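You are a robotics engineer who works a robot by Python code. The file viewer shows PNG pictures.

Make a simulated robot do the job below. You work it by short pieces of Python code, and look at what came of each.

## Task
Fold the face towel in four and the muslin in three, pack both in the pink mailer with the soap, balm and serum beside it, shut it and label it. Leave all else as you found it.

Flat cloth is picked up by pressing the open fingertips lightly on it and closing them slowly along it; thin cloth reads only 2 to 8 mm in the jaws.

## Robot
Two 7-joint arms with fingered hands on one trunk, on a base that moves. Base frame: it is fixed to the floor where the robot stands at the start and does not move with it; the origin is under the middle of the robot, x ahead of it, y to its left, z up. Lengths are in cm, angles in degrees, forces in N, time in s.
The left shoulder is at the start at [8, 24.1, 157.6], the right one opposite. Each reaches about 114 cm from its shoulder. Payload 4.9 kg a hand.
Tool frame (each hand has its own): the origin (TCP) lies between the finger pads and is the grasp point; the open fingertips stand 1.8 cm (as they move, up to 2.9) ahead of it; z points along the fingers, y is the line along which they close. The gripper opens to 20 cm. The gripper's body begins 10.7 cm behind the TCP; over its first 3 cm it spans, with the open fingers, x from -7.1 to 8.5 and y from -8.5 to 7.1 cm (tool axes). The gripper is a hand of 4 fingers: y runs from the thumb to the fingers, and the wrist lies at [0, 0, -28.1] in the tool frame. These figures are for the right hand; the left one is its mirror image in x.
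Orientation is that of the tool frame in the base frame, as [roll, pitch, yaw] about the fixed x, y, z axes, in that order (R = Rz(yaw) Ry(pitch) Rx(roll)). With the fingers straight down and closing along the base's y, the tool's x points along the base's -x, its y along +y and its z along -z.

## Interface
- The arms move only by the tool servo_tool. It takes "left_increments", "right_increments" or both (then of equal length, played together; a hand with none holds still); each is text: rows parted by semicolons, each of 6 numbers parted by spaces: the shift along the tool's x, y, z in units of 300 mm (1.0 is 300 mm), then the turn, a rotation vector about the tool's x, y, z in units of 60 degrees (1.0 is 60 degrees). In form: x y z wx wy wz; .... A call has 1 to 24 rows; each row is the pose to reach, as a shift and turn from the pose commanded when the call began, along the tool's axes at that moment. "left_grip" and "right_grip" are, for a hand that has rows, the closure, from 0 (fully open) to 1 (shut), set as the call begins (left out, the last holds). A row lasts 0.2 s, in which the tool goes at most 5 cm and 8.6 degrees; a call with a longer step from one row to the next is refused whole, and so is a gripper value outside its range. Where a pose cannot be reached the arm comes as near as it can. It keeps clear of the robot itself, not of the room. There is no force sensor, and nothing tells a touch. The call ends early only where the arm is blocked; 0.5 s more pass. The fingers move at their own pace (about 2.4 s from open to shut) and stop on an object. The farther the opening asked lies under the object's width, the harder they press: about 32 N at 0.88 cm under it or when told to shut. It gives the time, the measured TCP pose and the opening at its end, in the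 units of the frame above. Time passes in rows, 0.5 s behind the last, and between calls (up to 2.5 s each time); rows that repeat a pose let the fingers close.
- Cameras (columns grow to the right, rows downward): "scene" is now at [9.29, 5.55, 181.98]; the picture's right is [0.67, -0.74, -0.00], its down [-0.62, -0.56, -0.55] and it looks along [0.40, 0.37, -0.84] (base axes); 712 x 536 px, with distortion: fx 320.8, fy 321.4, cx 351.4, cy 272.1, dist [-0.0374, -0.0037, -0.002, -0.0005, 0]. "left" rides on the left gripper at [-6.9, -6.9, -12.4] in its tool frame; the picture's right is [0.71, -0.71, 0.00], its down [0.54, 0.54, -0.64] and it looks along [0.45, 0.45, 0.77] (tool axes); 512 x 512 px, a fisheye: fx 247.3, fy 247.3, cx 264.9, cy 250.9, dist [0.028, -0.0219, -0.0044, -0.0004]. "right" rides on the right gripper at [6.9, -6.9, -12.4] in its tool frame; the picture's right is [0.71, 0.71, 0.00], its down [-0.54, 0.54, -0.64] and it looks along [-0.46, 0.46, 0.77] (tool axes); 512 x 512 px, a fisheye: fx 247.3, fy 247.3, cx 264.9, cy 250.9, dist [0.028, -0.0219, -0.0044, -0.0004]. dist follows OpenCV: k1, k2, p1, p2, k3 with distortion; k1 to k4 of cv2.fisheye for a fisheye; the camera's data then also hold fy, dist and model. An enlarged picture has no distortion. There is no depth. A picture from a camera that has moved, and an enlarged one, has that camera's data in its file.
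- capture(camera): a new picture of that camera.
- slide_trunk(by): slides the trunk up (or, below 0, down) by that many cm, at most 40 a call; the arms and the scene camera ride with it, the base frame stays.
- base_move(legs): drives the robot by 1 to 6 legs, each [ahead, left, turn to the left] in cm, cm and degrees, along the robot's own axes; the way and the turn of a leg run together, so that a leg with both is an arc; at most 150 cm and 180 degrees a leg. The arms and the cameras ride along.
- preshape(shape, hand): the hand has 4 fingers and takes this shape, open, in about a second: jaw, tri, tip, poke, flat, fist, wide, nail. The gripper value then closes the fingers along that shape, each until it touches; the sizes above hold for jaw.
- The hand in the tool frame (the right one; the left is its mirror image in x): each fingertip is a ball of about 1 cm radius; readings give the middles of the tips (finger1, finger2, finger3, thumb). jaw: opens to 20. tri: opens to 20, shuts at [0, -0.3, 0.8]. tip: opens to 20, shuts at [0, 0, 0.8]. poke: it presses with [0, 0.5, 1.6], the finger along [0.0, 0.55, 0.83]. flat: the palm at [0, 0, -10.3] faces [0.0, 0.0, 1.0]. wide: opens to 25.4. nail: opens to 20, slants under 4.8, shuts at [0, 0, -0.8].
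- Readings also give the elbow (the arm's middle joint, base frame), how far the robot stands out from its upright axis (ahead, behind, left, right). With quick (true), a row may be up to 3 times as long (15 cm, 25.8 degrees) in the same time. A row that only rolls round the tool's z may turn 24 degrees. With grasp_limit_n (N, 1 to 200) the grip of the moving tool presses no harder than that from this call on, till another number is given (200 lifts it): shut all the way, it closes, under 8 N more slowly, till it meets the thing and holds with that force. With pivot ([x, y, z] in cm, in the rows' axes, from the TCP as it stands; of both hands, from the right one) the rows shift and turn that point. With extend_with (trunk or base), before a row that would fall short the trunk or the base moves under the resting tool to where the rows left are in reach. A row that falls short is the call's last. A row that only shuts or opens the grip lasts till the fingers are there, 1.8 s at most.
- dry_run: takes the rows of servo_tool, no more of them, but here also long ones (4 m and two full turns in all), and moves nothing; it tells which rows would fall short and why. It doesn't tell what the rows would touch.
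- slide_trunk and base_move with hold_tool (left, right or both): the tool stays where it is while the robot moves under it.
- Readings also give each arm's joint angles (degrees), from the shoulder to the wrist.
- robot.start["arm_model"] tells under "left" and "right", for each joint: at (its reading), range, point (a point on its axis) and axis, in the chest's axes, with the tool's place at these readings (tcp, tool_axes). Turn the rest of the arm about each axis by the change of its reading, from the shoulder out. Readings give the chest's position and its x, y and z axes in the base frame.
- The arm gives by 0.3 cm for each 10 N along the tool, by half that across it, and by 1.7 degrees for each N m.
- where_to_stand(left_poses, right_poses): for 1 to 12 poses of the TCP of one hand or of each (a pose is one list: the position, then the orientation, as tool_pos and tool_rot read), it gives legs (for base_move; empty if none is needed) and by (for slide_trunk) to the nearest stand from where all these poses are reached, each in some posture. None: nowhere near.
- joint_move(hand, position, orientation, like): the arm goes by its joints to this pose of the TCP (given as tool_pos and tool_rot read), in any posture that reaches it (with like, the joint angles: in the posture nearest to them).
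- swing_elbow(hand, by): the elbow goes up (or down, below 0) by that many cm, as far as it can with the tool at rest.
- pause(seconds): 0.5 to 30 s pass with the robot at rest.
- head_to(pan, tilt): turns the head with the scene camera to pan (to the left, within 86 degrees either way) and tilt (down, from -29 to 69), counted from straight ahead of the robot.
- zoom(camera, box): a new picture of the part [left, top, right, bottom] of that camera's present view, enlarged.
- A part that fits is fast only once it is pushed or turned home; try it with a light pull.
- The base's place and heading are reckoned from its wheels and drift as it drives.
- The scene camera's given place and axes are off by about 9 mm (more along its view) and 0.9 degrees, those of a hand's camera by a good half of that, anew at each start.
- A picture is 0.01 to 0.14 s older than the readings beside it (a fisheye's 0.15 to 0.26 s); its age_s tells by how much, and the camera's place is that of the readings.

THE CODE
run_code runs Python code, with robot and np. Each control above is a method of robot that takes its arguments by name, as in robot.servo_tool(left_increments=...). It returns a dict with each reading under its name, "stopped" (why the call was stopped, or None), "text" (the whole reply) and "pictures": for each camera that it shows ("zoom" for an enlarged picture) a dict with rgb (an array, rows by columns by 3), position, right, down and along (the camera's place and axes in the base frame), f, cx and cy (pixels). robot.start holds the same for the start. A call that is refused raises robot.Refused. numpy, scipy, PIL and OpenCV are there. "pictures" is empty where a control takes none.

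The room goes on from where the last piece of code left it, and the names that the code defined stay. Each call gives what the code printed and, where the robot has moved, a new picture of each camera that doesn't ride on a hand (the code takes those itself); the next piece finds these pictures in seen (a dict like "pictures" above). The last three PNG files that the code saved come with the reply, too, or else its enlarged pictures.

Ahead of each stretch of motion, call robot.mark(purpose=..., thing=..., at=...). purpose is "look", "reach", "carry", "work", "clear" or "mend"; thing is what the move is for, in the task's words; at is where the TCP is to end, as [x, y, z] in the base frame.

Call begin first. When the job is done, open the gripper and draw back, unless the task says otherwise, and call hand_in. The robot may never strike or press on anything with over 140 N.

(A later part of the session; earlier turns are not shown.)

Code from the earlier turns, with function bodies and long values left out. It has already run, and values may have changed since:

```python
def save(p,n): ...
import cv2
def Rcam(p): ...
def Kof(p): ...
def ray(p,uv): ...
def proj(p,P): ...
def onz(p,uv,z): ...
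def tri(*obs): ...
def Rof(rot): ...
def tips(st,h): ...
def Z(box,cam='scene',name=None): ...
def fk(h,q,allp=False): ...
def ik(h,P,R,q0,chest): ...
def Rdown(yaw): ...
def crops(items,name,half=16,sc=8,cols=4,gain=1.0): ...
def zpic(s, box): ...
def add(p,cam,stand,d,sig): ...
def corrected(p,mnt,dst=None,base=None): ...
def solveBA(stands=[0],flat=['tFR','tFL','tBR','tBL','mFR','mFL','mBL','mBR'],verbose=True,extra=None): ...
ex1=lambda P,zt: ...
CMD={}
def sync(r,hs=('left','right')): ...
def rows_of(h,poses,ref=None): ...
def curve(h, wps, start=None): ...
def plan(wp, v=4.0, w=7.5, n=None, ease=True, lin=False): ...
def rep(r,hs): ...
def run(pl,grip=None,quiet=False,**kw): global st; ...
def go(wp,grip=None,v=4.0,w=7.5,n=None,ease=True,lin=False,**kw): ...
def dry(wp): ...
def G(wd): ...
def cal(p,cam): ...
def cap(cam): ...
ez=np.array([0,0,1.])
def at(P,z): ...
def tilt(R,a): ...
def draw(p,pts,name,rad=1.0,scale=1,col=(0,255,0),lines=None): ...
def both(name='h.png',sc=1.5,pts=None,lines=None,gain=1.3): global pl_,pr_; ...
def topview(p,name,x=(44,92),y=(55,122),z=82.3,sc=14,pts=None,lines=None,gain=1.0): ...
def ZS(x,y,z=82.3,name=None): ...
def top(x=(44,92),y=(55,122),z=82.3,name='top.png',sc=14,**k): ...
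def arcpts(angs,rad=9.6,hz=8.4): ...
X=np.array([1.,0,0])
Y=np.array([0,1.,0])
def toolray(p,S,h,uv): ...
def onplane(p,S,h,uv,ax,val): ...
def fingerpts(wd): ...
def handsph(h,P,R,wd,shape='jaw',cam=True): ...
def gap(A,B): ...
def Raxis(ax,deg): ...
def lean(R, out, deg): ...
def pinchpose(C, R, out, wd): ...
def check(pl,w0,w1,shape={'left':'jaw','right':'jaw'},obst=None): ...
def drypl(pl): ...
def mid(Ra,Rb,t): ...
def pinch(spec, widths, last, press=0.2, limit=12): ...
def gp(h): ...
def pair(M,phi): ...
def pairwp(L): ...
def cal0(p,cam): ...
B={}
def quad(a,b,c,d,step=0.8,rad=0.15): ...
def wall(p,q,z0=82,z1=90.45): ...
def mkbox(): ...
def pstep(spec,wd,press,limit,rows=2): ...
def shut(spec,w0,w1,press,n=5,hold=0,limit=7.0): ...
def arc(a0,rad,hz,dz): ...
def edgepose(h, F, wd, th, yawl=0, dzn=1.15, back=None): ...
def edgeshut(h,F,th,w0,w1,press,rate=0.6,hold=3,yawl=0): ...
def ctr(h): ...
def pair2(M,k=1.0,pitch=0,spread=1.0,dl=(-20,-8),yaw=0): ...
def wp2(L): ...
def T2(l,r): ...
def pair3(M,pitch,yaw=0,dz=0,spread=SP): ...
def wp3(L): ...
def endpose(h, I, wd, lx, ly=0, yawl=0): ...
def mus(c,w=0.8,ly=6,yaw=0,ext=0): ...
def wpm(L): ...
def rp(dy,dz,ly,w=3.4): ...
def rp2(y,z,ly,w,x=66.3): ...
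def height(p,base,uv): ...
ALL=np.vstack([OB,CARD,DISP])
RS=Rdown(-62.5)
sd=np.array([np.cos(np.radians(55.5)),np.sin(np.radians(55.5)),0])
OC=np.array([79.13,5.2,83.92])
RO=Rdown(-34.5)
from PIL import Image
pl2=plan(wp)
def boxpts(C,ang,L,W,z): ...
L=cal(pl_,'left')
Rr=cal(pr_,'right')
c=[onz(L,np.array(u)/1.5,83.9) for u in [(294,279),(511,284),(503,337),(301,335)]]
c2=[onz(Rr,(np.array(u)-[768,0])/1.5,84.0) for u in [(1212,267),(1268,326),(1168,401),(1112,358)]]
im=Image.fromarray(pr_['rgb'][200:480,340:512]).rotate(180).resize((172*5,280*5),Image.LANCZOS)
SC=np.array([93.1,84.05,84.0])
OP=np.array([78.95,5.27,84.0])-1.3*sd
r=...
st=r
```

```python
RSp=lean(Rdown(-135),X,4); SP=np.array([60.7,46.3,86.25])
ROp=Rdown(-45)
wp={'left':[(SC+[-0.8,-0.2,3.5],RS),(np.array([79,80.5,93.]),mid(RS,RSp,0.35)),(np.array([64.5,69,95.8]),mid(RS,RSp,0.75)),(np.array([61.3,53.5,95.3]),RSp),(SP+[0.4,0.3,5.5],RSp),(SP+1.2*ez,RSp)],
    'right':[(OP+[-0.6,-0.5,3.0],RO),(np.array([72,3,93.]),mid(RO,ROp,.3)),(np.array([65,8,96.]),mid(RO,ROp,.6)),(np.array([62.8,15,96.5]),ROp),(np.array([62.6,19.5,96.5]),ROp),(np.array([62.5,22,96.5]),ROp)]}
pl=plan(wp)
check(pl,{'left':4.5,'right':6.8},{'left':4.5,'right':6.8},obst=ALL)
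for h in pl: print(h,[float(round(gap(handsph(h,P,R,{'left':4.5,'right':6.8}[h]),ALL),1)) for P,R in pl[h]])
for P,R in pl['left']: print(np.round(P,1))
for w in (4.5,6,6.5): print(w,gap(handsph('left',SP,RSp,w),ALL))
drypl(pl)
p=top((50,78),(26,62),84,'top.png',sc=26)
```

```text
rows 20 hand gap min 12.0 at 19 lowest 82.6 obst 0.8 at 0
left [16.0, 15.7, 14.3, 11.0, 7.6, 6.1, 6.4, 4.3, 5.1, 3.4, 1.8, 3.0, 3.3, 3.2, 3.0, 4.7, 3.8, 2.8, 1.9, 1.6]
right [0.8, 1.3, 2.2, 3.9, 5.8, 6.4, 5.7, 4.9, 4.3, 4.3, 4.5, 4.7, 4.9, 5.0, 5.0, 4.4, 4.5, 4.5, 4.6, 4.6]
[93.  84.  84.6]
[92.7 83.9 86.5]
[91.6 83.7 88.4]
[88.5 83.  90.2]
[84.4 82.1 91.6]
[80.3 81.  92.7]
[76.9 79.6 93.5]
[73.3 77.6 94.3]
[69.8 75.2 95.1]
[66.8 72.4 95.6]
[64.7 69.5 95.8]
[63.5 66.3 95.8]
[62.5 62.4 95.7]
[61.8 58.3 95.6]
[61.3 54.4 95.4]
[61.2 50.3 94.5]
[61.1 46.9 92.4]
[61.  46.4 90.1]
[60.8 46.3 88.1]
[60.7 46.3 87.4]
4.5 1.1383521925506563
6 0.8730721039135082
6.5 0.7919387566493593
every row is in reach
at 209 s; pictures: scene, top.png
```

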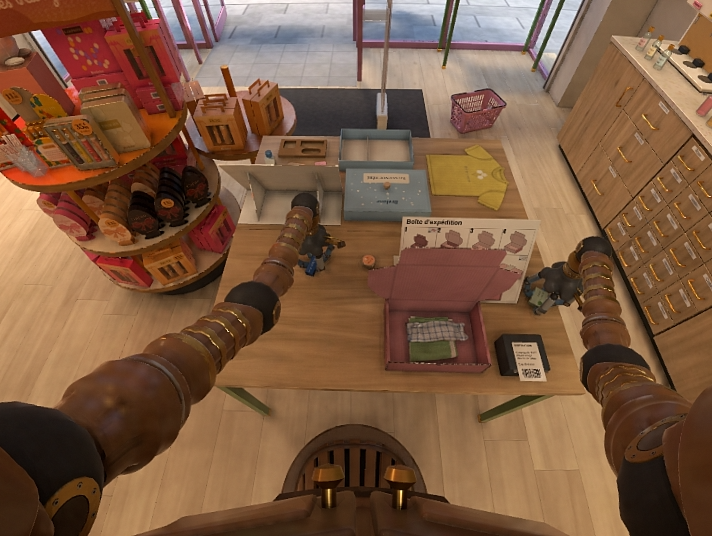

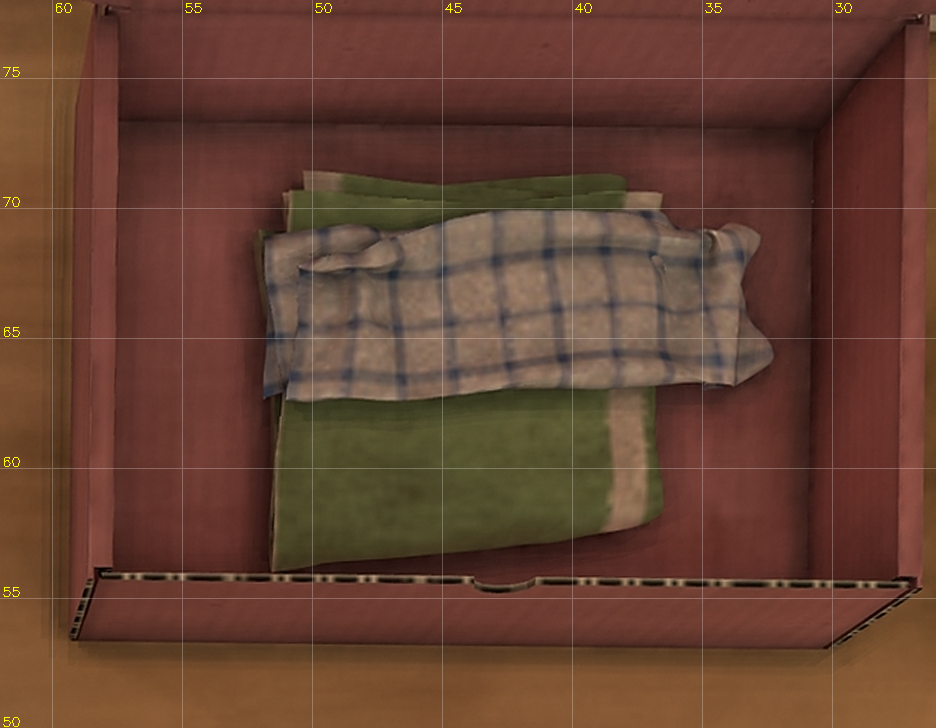

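```python
SP=np.array([60.35,46.2,86.15]); ROp=Rdown(-90); RSp=lean(Rdown(-135),X,4)
wp={'left':[(SC+[-0.8,-0.2,3.5],RS),(np.array([78.5,81.5,93.]),mid(RS,RSp,0.35)),(np.array([63.3,69,95.8]),mid(RS,RSp,0.75)),(np.array([61.0,53.5,95.3]),RSp),(SP+[0.5,0.3,5.5],RSp),(SP,RSp)],
    'right':[(OP+[-0.6,-0.5,3.0],RO),(np.array([72,3,93.]),mid(RO,ROp,.2)),(np.array([65,8,96.]),mid(RO,ROp,.5)),(np.array([62.5,15,96.5]),mid(RO,ROp,.8)),(np.array([62.2,19.5,96.5]),mid(RO,ROp,.95)),(np.array([62,22,96.5]),ROp)]}
pl=plan(wp)
check(pl,{'left':4.5,'right':6.8},{'left':4.5,'right':6.8},obst=ALL)
for h in pl: print(h,[float(round(gap(handsph(h,P,R,{'left':4.5,'right':6.8}[h]),ALL),1)) for P,R in pl[h]])
print(gap(handsph('left',SP,RSp,6),ALL))
r=robot.dry_run(**{h+'_increments':rows_of(h,x) for h,x in pl.items()}); print(r['text'][:300])
if 'every row is in reach' in r['text']:
    robot.mark(purpose='carry',thing='serum',at=[float(x) for x in SP])
    run(pl); both('h.png')
```

```text
rows 21 hand gap min 10.0 at 20 lowest 82.6 obst 0.8 at 20
left [16.0, 15.7, 14.5, 11.5, 8.3, 7.0, 7.8, 5.8, 5.9, 5.4, 3.2, 3.3, 4.1, 3.0, 2.8, 3.8, 4.0, 3.1, 2.0, 1.1, 0.8]
right [0.8, 1.2, 2.1, 3.6, 5.4, 6.5, 5.9, 5.1, 4.4, 4.1, 4.3, 4.6, 4.7, 4.9, 5.0, 5.0, 4.4, 3.5, 3.1, 3.0, 3.0]
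0.5110860743455766
every row is in reach
left fingertips at the last pose, as now bent (base frame): [[58.0, 44.3, 85.7], [62.5, 44.1, 85.3], [62.5, 48.2, 85.3], [58.0, 48.2, 85.7]]
right fingertips at the last pose, as now bent (base frame): [[62.0, 26.3, 95.7], [66.3, 22.0, 95.7], [62.0, 17.6, 95.7], [60.2, 22.0, 95
left [60.15 45.99 86.23] [-177.0, 2.7, 44.8] err [-0.2  -0.21  0.08] rot err [ 0.21  0.03 -0.28] w 4.48 q [-32.2, 21.1, -26.2, 72.6, 12.3, -93.9, 11.9]
right [61.9  22.06 96.46] [-179.9, -0.1, 90.1] err [-0.1   0.06 -0.04] rot err [0.1 0.1 0.1] w 4.37 q [72.3, 0.7, -42.6, 111.8, 0.6, -112.2, -29.3]
at 214 s; pictures: scene, h.png
```

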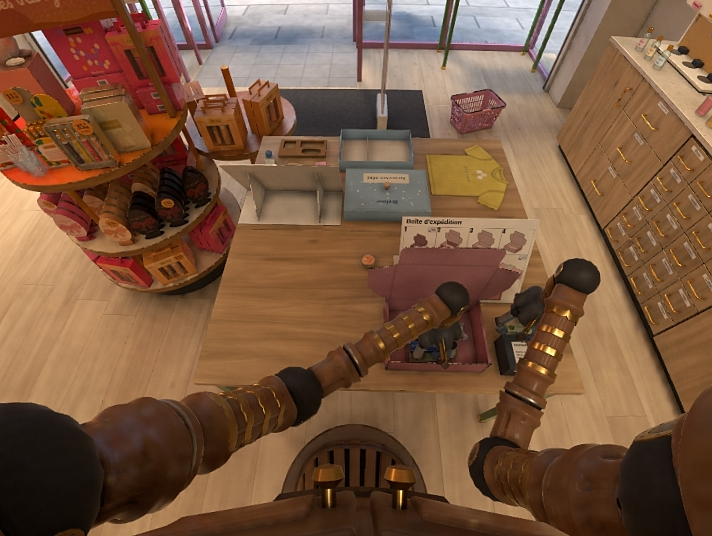

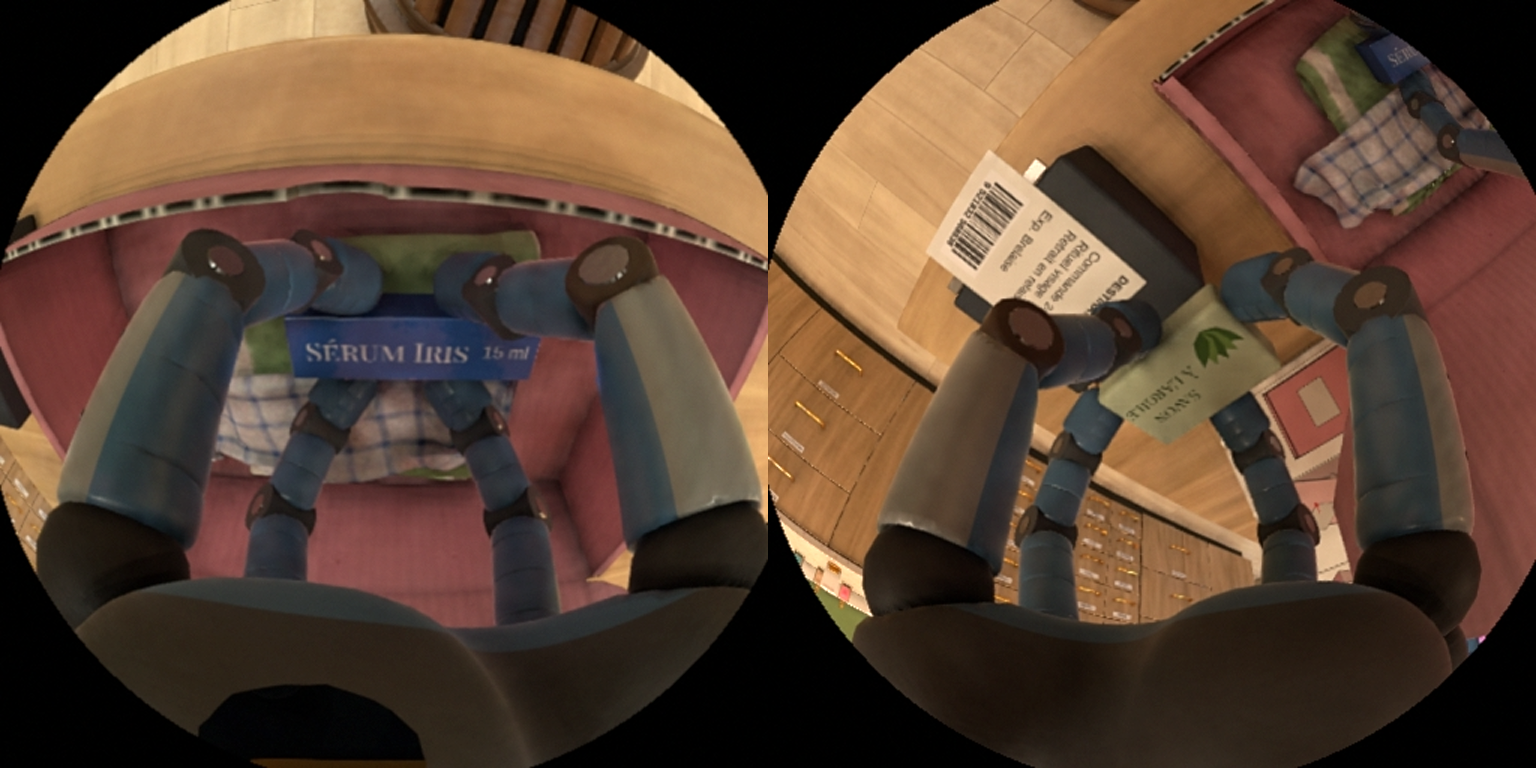

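```python
p=top((86,102),(52,72),84.2,'top.png',sc=40)
BC=np.array([93.6,64.2,84.2]); out=np.array([-0.93,0.37,0])
for ln in (0,3,5,7):
    RB=lean(Rdown(-135),out,ln)
    wp={'left':[(SP+6*ez,RSp),(np.array([61,56,95.3]),RSp),(np.array([64,71,95.]),RSp),(np.array([78,76,92.]),RB),(np.array([90,68,89.]),RB),(BC,RB)]}
    print(ln); drypl(plan(wp))
```

```text
0
left hand would fall short: row 20, 21 (row 20: the arm is stretched; short by 1.6 cm and 0.0 degrees; the last pose is in reach with the trunk moved by -5.0 cm; with extend_with the robot looks for a place from which the rows are in reach)
3
left hand would fall short: row 21 (row 21: the arm is stretched; short by 0.7 cm and 0.0 degrees; the last pose is in reach with the trunk moved by -15.0 cm; with extend_with the robot looks for a place from which the rows are in reach)
5
every row is in reach
7
every row is in reach
at 214 s; pictures: scene, top.png
```

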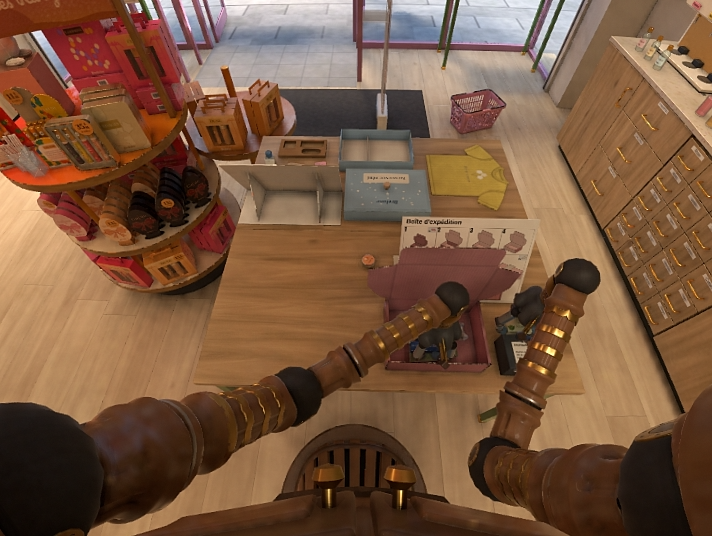

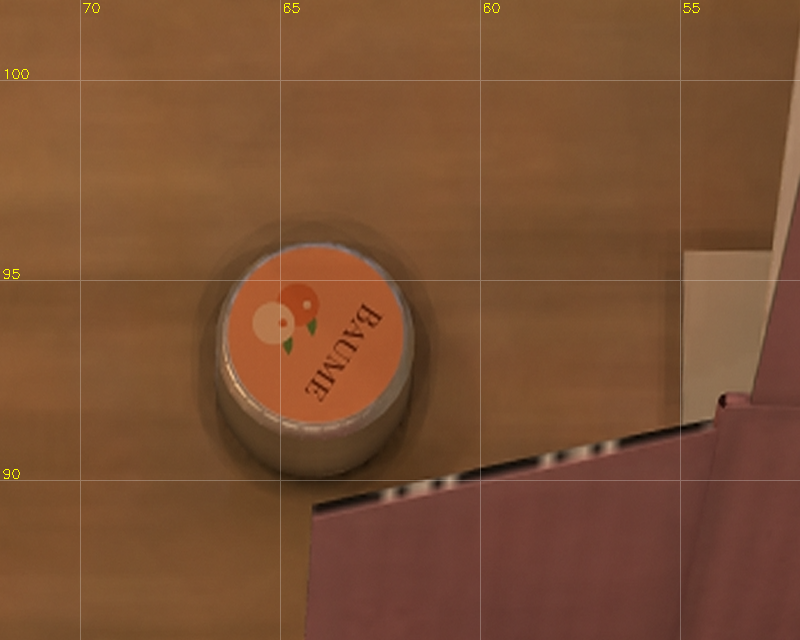

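```python
RB=lean(Rdown(-135),out,5.5); BC=np.array([93.55,64.2,84.25])
for y in (39.0,39.3,39.6):
  for x in (64.2,64.6):
    for ln in (0,2,4):
        Rp=lean(Rdown(-90),np.array([-0.707,0.707,0]),ln)
        print(y,x,ln,round(gap(handsph('right',[x,y,86.3],Rp,7.6),ALL),2),end=' | ')
    print()
L=cal(pl_,'left'); print(np.round([onz(L,np.array(u)/1.5,86.1) for u in [(286,317),(541,320),(531,379),(296,378)]],2))
```

```text
39.0 64.2 0 0.3 | 39.0 64.2 2 0.47 | 39.0 64.2 4 0.67 | 
39.0 64.6 0 0.32 | 39.0 64.6 2 0.47 | 39.0 64.6 4 0.64 | 
39.3 64.2 0 0.54 | 39.3 64.2 2 0.76 | 39.3 64.2 4 0.94 | 
39.3 64.6 0 0.39 | 39.3 64.6 2 0.53 | 39.3 64.6 4 0.67 | 
39.6 64.2 0 0.8 | 39.6 64.2 2 0.94 | 39.6 64.2 4 1.05 | 
39.6 64.6 0 0.42 | 39.6 64.6 2 0.54 | 39.6 64.6 4 0.65 | 
[[59.06 41.51 86.1 ]
 [59.01 51.52 86.1 ]
 [61.92 51.74 86.1 ]
 [61.99 41.51 86.1 ]]
at 214 s; pictures: none, as the robot has not moved
```

```python
ROq=lean(Rdown(-90),np.array([-0.707,0.707,0]),2); OQ=np.array([64.4,39.4,86.3]); W0=CMD['right'][0].copy()
wp={'left':[(SP+[0.3,0,5.5],RSp),(np.array([61,54,95.]),RSp),(np.array([63.5,70,95.]),mid(RSp,RB,.4)),(np.array([78,76.5,91.5]),RB),(np.array([90.5,67.5,88.3]),RB),(BC+3.1*ez,RB)],
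    'right':[(W0+[0,0.5,0],ROp),(W0+[0,3,-0.2],ROp),(np.array([62.8,34,95.5]),ROq),(OQ+[-0.4,0,6],ROq),(OQ+[0,0,1.5],ROq),(OQ,ROq)]}
pl=plan(wp)
check(pl,{'left':5.9,'right':6.8},{'left':5.9,'right':6.8},obst=ALL)
for h in pl: print(h,[float(round(gap(handsph(h,P,R,{'left':5.9,'right':6.8}[h]),ALL),1)) for P,R in pl[h]])
print([np.round(P,1).tolist() for P,R in pl['right']])
r=robot.dry_run(**{h+'_increments':rows_of(h,x) for h,x in pl.items()}); print(r['text'][:100])
# forearm clearance of the left arm
q=np.array(st['left_joint angles']); ch=np.array(st['chest position']); o=[]
for P,R in pl['left']:
    q,e=ik('left',P,R,q,ch); _,_,pts=fk('left',q,True); pts=pts+ch
    F=np.array([np.r_[pts[3]+(pts[5]-pts[3])*t,5.0] for t in np.linspace(0,1,15)]); o.append(float(round(gap(F,ALL),1)))
print(o)
```

```text
rows 21 hand gap min 9.7 at 2 lowest 84.2 obst 0.8 at 0
left [0.8, 1.6, 2.5, 3.4, 3.4, 2.3, 2.4, 3.4, 4.7, 3.7, 2.3, 3.1, 5.9, 5.0, 4.0, 4.0, 4.0, 3.4, 4.5, 4.3, 4.1]
right [3.0, 3.0, 2.9, 2.9, 2.9, 3.0, 2.9, 2.7, 2.5, 2.4, 2.1, 1.8, 1.5, 1.3, 1.2, 1.0, 0.9, 0.9, 0.9, 0.9, 0.9]
[[62.0, 22.0, 96.5], [62.0, 22.1, 96.5], [62.0, 22.4, 96.5], [62.0, 23.1, 96.5], [62.0, 24.4, 96.4], [62.0, 26.0, 96.2], [62.2, 28.1, 96.1], [62.4, 30.5, 95.9], [62.6, 32.8, 95.7], [62.9, 34.6, 95.4], [63.2, 36.3, 94.8], [63.5, 37.8, 94.0], [63.8, 39.0, 93.1], [64.0, 39.4, 92.2], [64.2, 39.4, 91.3], [64.3, 39.4, 90.2], [64.4, 39.4, 89.0], [64.4, 39.4, 87.9], [64.4, 39.4, 87.0], [64.4, 39.4, 86.5], [64.4, 39.4, 86.3]]
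every row is in reach
left fingertips at the last pose, as now bent (base frame): [[91.3, 62.3, 86.6
[6.7, 6.6, 6.5, 6.7, 7.1, 7.3, 7.7, 9.3, 11.3, 12.9, 13.6, 13.2, 12.6, 12.2, 11.5, 10.3, 9.0, 8.4, 8.5, 7.8, 7.4]
at 214 s; pictures: scene
```

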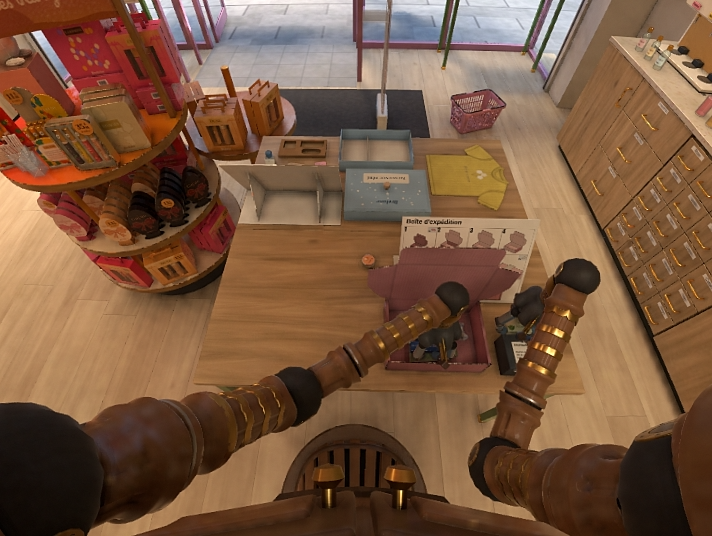

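```python
robot.mark(purpose='clear',thing='serum',at=[float(x) for x in SP])
r=robot.servo_tool(left_increments='0 0 0 0 0 0',left_grip=G(5.9)); st=r; print(r['left_width'],r['left_fingertips'])
robot.mark(purpose='carry',thing='soap',at=[float(x) for x in OQ])
run(pl)
th=np.radians(np.arange(0,360,30))
both('h.png',pts=[np.array([93.6+2.45*np.cos(t),64.15+2.45*np.sin(t),84.2]) for t in th])
```

```text
5.98 [[-3.78, -0.02, 0.84], [-0.04, 4.18, 0.89], [3.98, -0.11, 0.82], [-0.05, -3.86, 0.75]]
left [93.54 64.11 87.3 ] [175.0, -2.1, 45.1] err [-0.01 -0.09 -0.05] rot err [-0.01  0.09  0.01] w 5.81 q [-17.4, 42.5, -13.3, 37.3, 8.8, -73.6, -19.6]
right [64.26 39.45 86.2 ] [178.5, 1.2, 89.9] err [-0.14  0.05 -0.1 ] rot err [ 0.21 -0.09 -0.08] w 4.39 q [67.5, -12.1, -51.7, 105.1, -10.3, -95.3, -17.4]
at 220 s; pictures: scene, h.png
```

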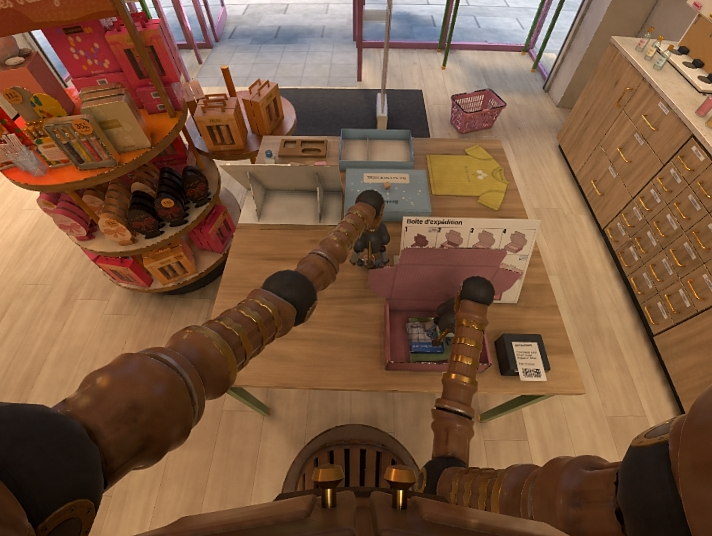

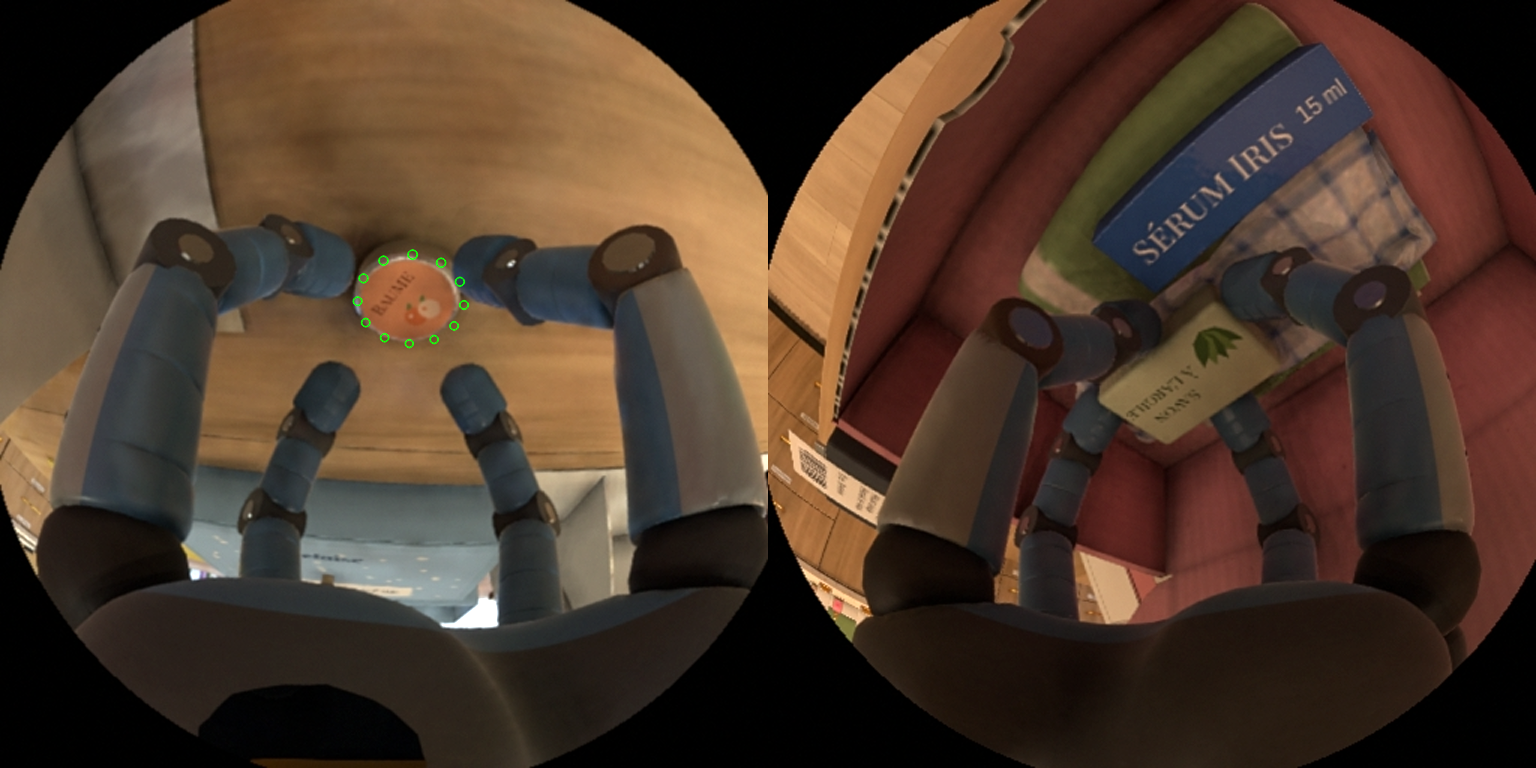

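```python
BC=np.array([93.6,64.15,84.25])
robot.mark(purpose='reach',thing='balm',at=[float(x) for x in BC])
go({'left':[(BC,RB)],'right':[(OQ,ROq)]},grip={'left':G(6.8),'right':G(7.7)},n=4)
print(st['right_fingertips'])
RU=lean(Rdown(-90),np.array([-1,0,0]),6)
pl=plan({'left':[(BC,RB),(BC,RB)],'right':[(OQ+[-0.2,0,4],ROq),(np.array([63.0,40,95.5]),RU)]},n=5)
print([float(round(gap(handsph('right',P,R,7.7),ALL),1)) for P,R in pl['right']])
run(pl,grip={'left':1})
print(st['left_fingertips'])
both('h.png')
```

```text
left [93.46 64.04 84.29] [175.1, -2.1, 45.1] err [-0.14 -0.11  0.04] rot err [0.06 0.16 0.01] w 6.73 q [-19.2, 47.3, -12.8, 23.6, 9.7, -64.9, -20.6]
right [64.26 39.47 86.15] [178.4, 1.3, 89.9] err [-0.14  0.07 -0.15] rot err [ 0.11 -0.19 -0.08] w 7.83 q [67.5, -12.2, -51.7, 105.0, -10.3, -95.2, -17.4]
[[4.85, 0.09, 0.93], [-0.14, 4.89, 0.81], [-4.85, 0.05, 0.75], [-0.04, -4.82, 0.77]]
[0.7, 0.9, 1.3, 2.0, 2.6]
left [93.56 64.14 84.33] [175.0, -2.1, 45.1] err [-0.04 -0.01  0.08] rot err [-0.01  0.09  0.01] w 4.64 q [-19.0, 46.5, -12.9, 25.1, 9.6, -65.6, -20.5]
right [63.   39.85 95.47] [174.2, -0.1, 89.9] err [ 0.   -0.15 -0.03] rot err [ 0.1  0.2 -0.1] w 7.84 q [67.2, -16.5, -49.7, 120.4, -10.8, -103.5, -22.1]
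[[-3.06, -0.04, 0.67], [0.11, 2.92, 0.73], [3.21, -0.12, 0.84], [0.0, -3.23, 0.82]]
at 224 s; pictures: scene, h.png
```

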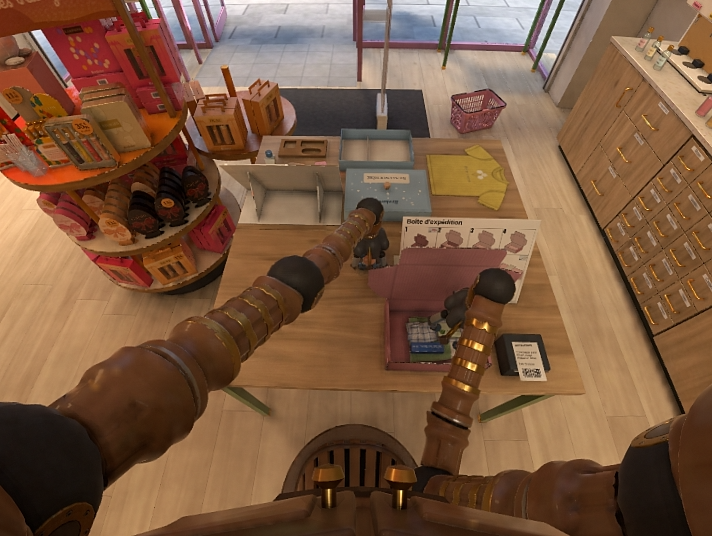

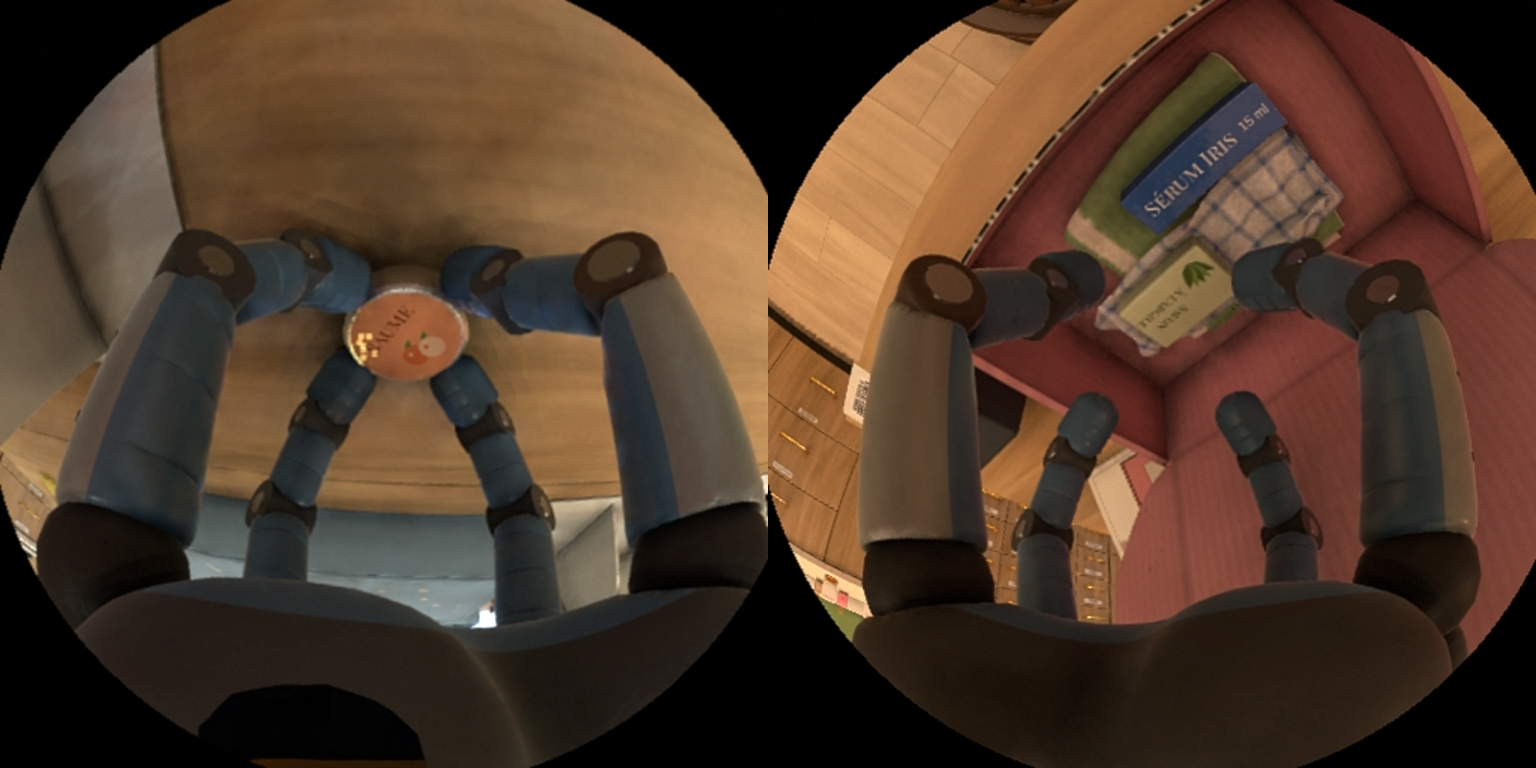

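```python
RBp=lean(Rdown(-135),out,5.5)
pl=plan({'left':[(BC+[-1,0.8,3.3],RB),(np.array([81,75.5,91.5]),RB),(np.array([67,75,95.3]),RB),(np.array([63.8,72,95.8]),RB)]})
print([float(round(gap(handsph('left',P,R,4.7),ALL),1)) for P,R in pl['left']])
print([float(round(gap(handsph('left',np.array([63.8,72-d,95.8]),RB,4.7),ALL),1)) for d in range(0,25,3)])
print([float(round(gap(handsph('right',CMD['right'][0]-d*Y,RU,7.8),ALL),1)) for d in range(0,25,3)])
robot.mark(purpose='carry',thing='balm',at=[66.0,48.0,86.5])
run(pl)
r=robot.base_move(legs=[[0,-24,0]]); st=r; sync(r); print(r['text'])
both('h.png')
```

```text
[4.3, 4.6, 3.4, 4.5, 4.7, 4.2, 4.2, 5.0, 3.7, 4.4, 4.6, 4.9]
[4.9, 4.5, 4.5, 3.4, 3.2, 3.0, 3.4, 4.4, 4.4]
[2.5, 2.5, 2.5, 2.4, 2.4, 2.3, 2.4, 3.5, 3.5]
left [63.82 71.8  95.89] [174.9, -2.0, 45.0] err [ 0.02 -0.2   0.09] rot err [-0.16  0.09 -0.1 ] w 4.63 q [-9.4, -1.8, -17.5, 113.0, -1.0, -105.8, -18.8]
clock: 229.6
left_tool_pos: [63.67, 47.97, 95.86]
left_tool_rot: [175.0, -2.1, 45.2]
left_width: 4.62
left_shape: jaw
left_fingertips: [[-3.06, -0.04, 0.67], [0.11, 2.92, 0.73], [3.21, -0.12, 0.84], [0.0, -3.23, 0.82]]
left_joint angles: [-9.4, -1.8, -17.5, 113.0, -1.0, -105.8, -18.8]
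left_elbow: [25.43, 66.67, 112.7]
right_tool_pos: [62.96, 15.99, 95.49]
right_tool_rot: [174.2, -0.2, 90.0]
right_width: 7.84
right_shape: jaw
right_fingertips: [[4.74, 0.08, 0.77], [0.03, 4.78, 0.8], [-4.85, 0.05, 0.75], [-0.04, -4.82, 0.77]]
right_joint angles: [67.3, -16.3, -49.9, 120.0, -10.7, -103.4, -21.8]
right_elbow: [22.36, 30.75, 113.76]
trunk travel left (down, up): [-59.4, 24.6]
robot x, y, heading: [14.94, 44.25, 0.4]
stands out: [56.8, 30.0, 32.9, 38.1]
chest position: [15.34, 44.27, 157.62]
chest axes: [[1.0, 0.0052, -0.0023], [-0.0052, 1.0, 0.001], [0.0023, -0.001, 1.0]]
head pan, tilt: [0.1, 58.0]
at 230 s; pictures: scene, h.png
```

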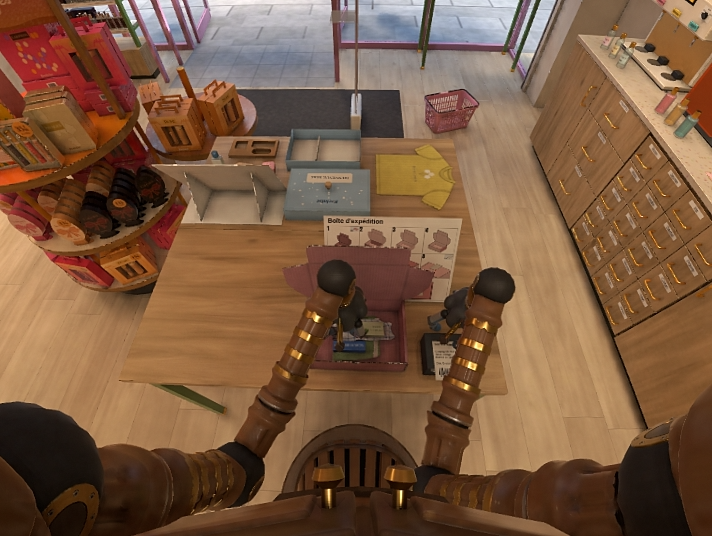

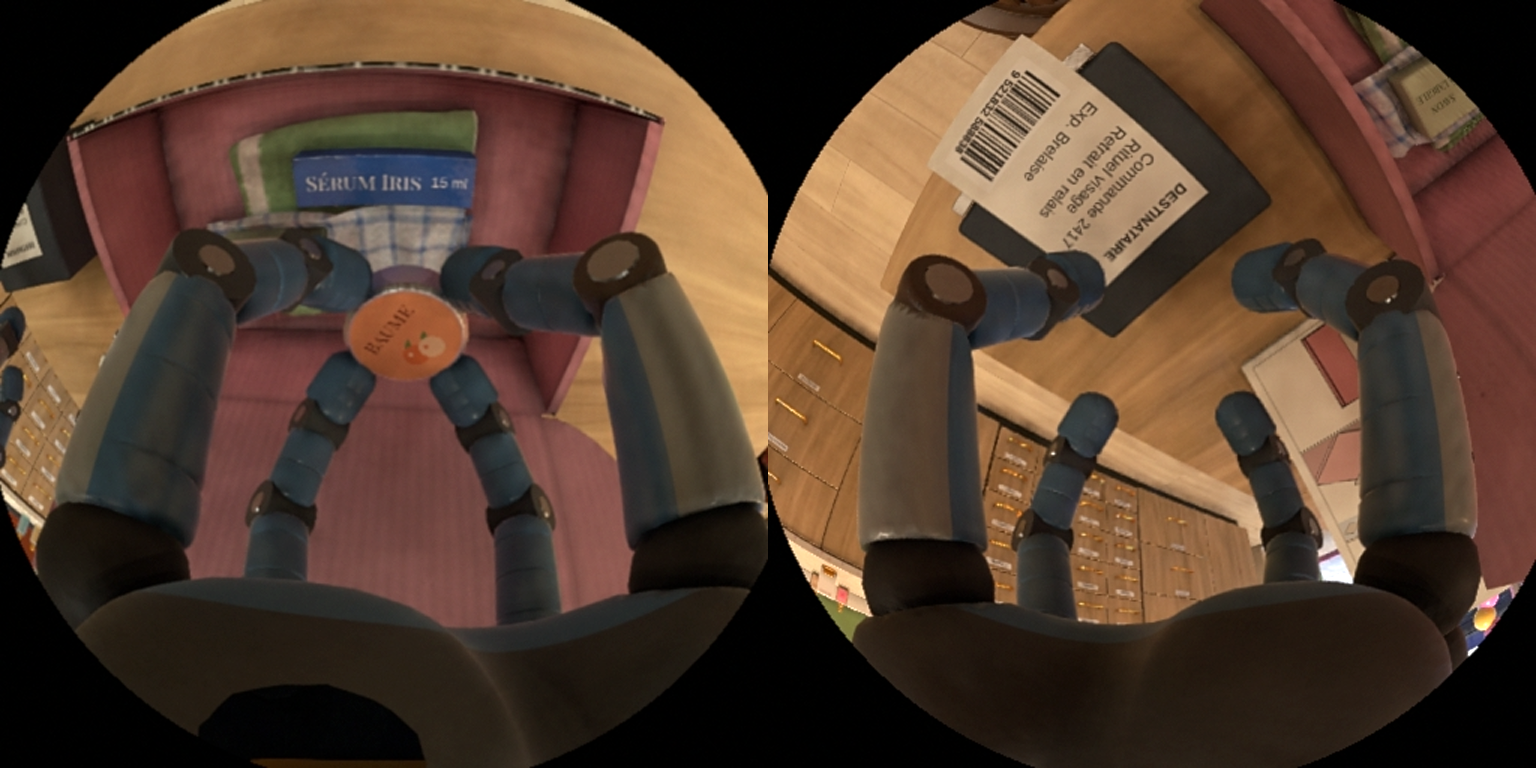

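```python
LB=[np.array(v) for v in [(49.36,21.53,89.4),(49.26,13.91,89.4),(60.8,21.44,89.4),(60.72,13.77,89.4)]]
pts=list(B.values())+LB
both('h.png',pts=pts)
p=ZS((50,76),(10,68),100)
Image.fromarray(draw(p,pts,None,scale=2,rad=0.15)).save('z.png')
```

```text
at 230 s; pictures: h.png, z.png
```

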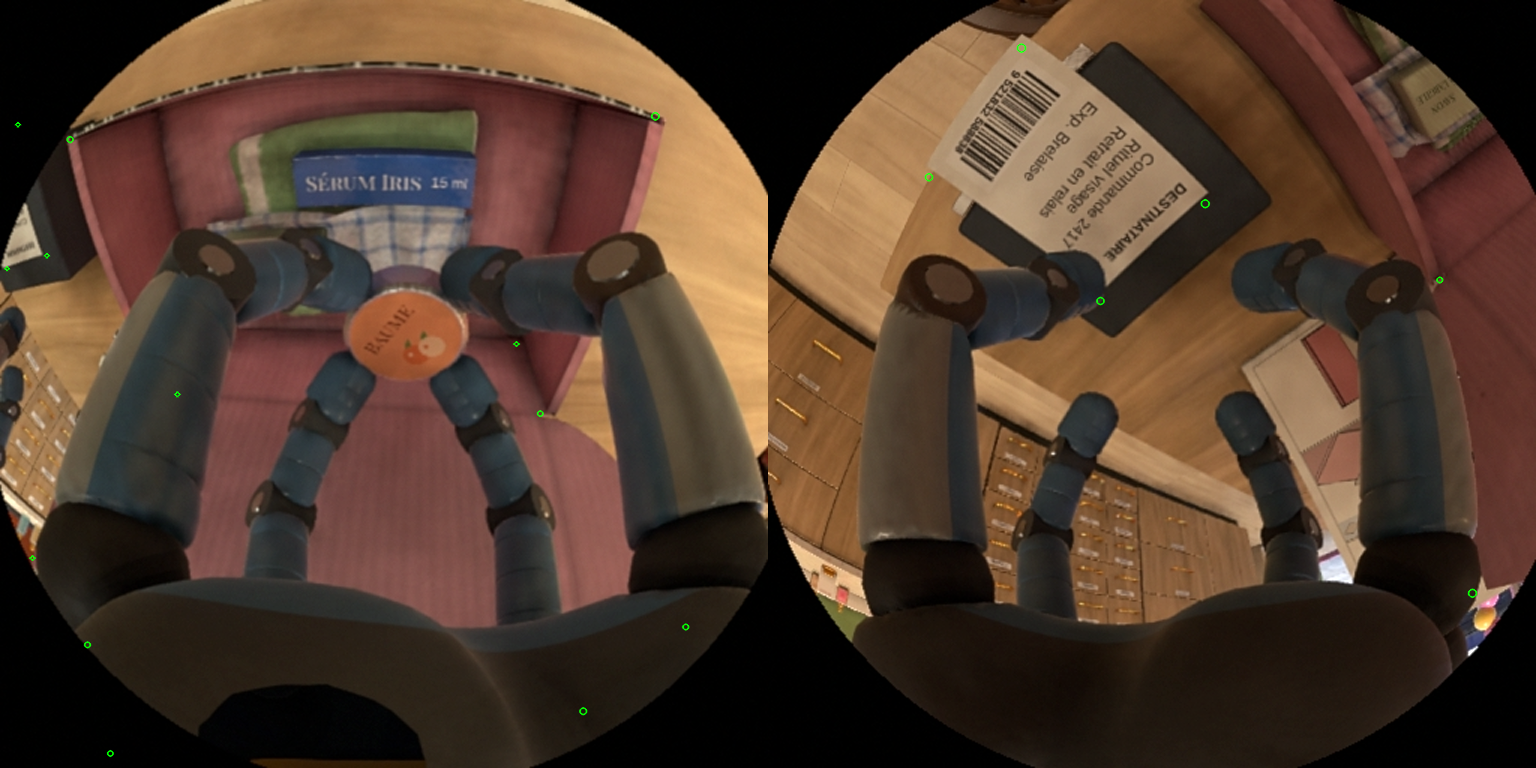

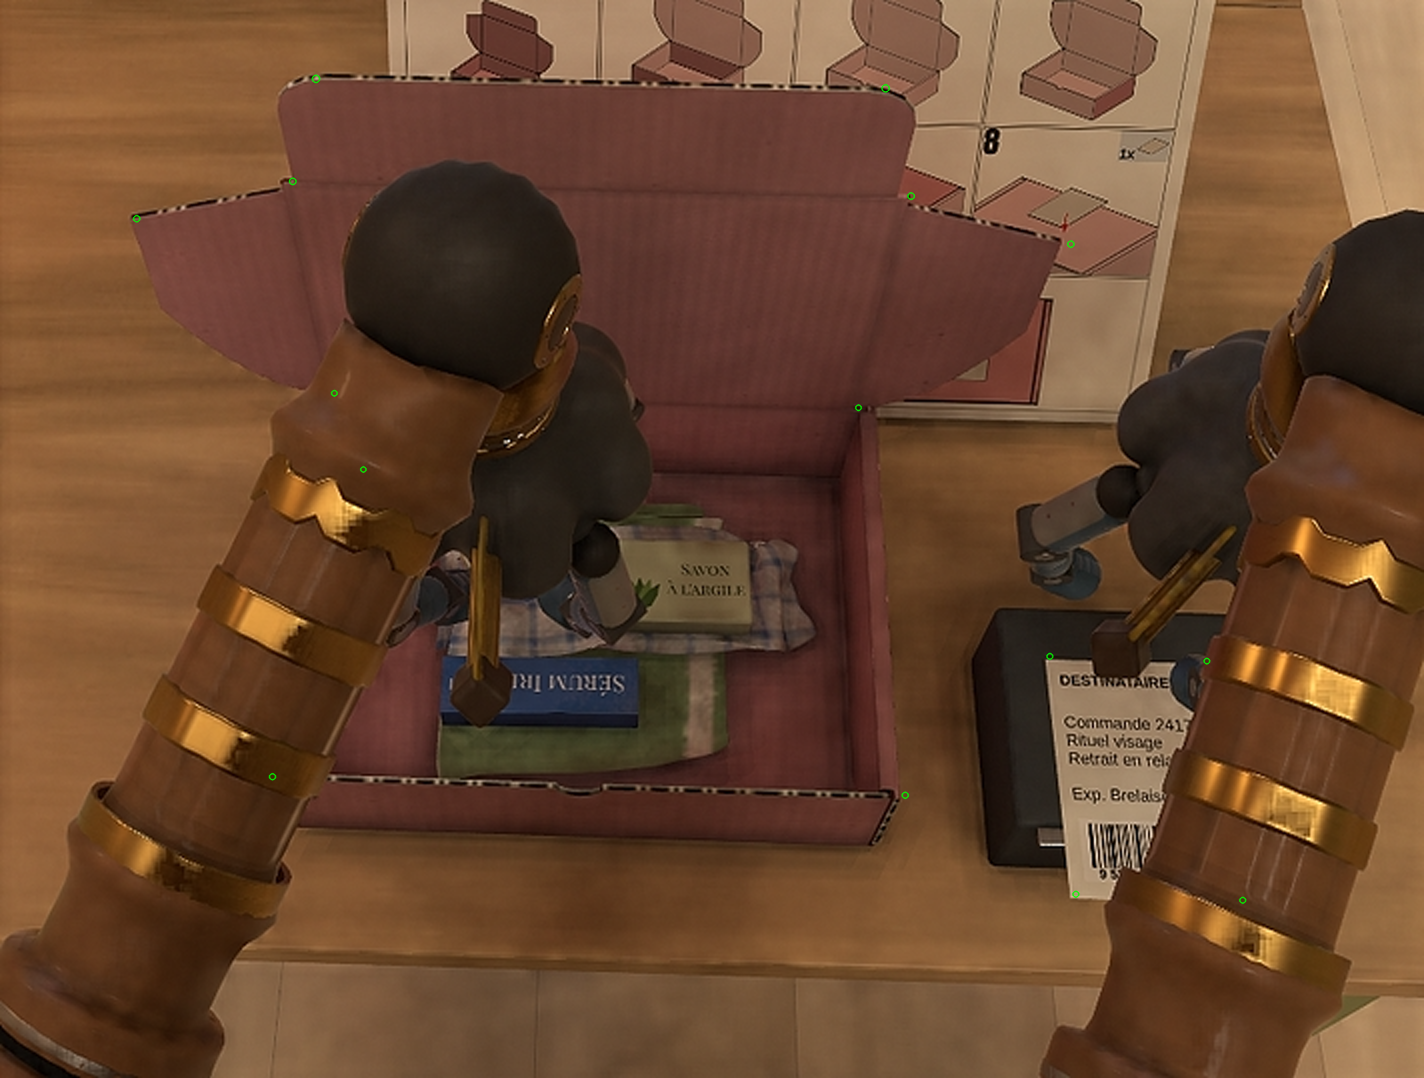

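```python
def front(p,name,x0=73.95,y=(18,70),z=(86,121),sc=24,gain=1.3):
    H=int((z[1]-z[0])*sc); W=int((y[1]-y[0])*sc)
    Zg,Yg=np.meshgrid(z[1]-(np.arange(H)+.5)/sc,y[1]-(np.arange(W)+.5)/sc,indexing='ij')
    uv=proj(p,np.stack([np.full(Zg.size,x0),Yg.ravel(),Zg.ravel()],1)).reshape(H,W,2).astype(np.float32)
    im=cv2.remap(np.ascontiguousarray(p['rgb']),uv[...,0],uv[...,1],cv2.INTER_CUBIC); im=np.clip(im*float(gain),0,255).astype(np.uint8); ov=im.copy()
    for g in range(int(np.ceil(z[0]/5))*5,int(z[1])+1,5):
        v=int((z[1]-g)*sc); cv2.line(ov,(0,v),(W,v),(255,255,255),1)
        for i in (im,ov): cv2.putText(i,str(g),(2,v-2),0,0.45,(255,255,0),1)
    for g in range(int(np.ceil(y[0]/5))*5,int(y[1])+1,5):
        u=int((y[1]-g)*sc); cv2.line(ov,(u,0),(u,H),(255,255,255),1)
        for i in (im,ov): cv2.putText(i,str(g),(u+2,12),0,0.45,(255,255,0),1)
    Image.fromarray(cv2.addWeighted(im,0.75,ov,0.25,0)).save(name)
front(p,'f.png')
front(cal(pl_,'left'),'fl.png',y=(48,70),z=(86,112))
front(cal(pr_,'right'),'fr.png',y=(18,40),z=(86,112))
```

```text
at 230 s; pictures: f.png, fl.png, fr.png
```

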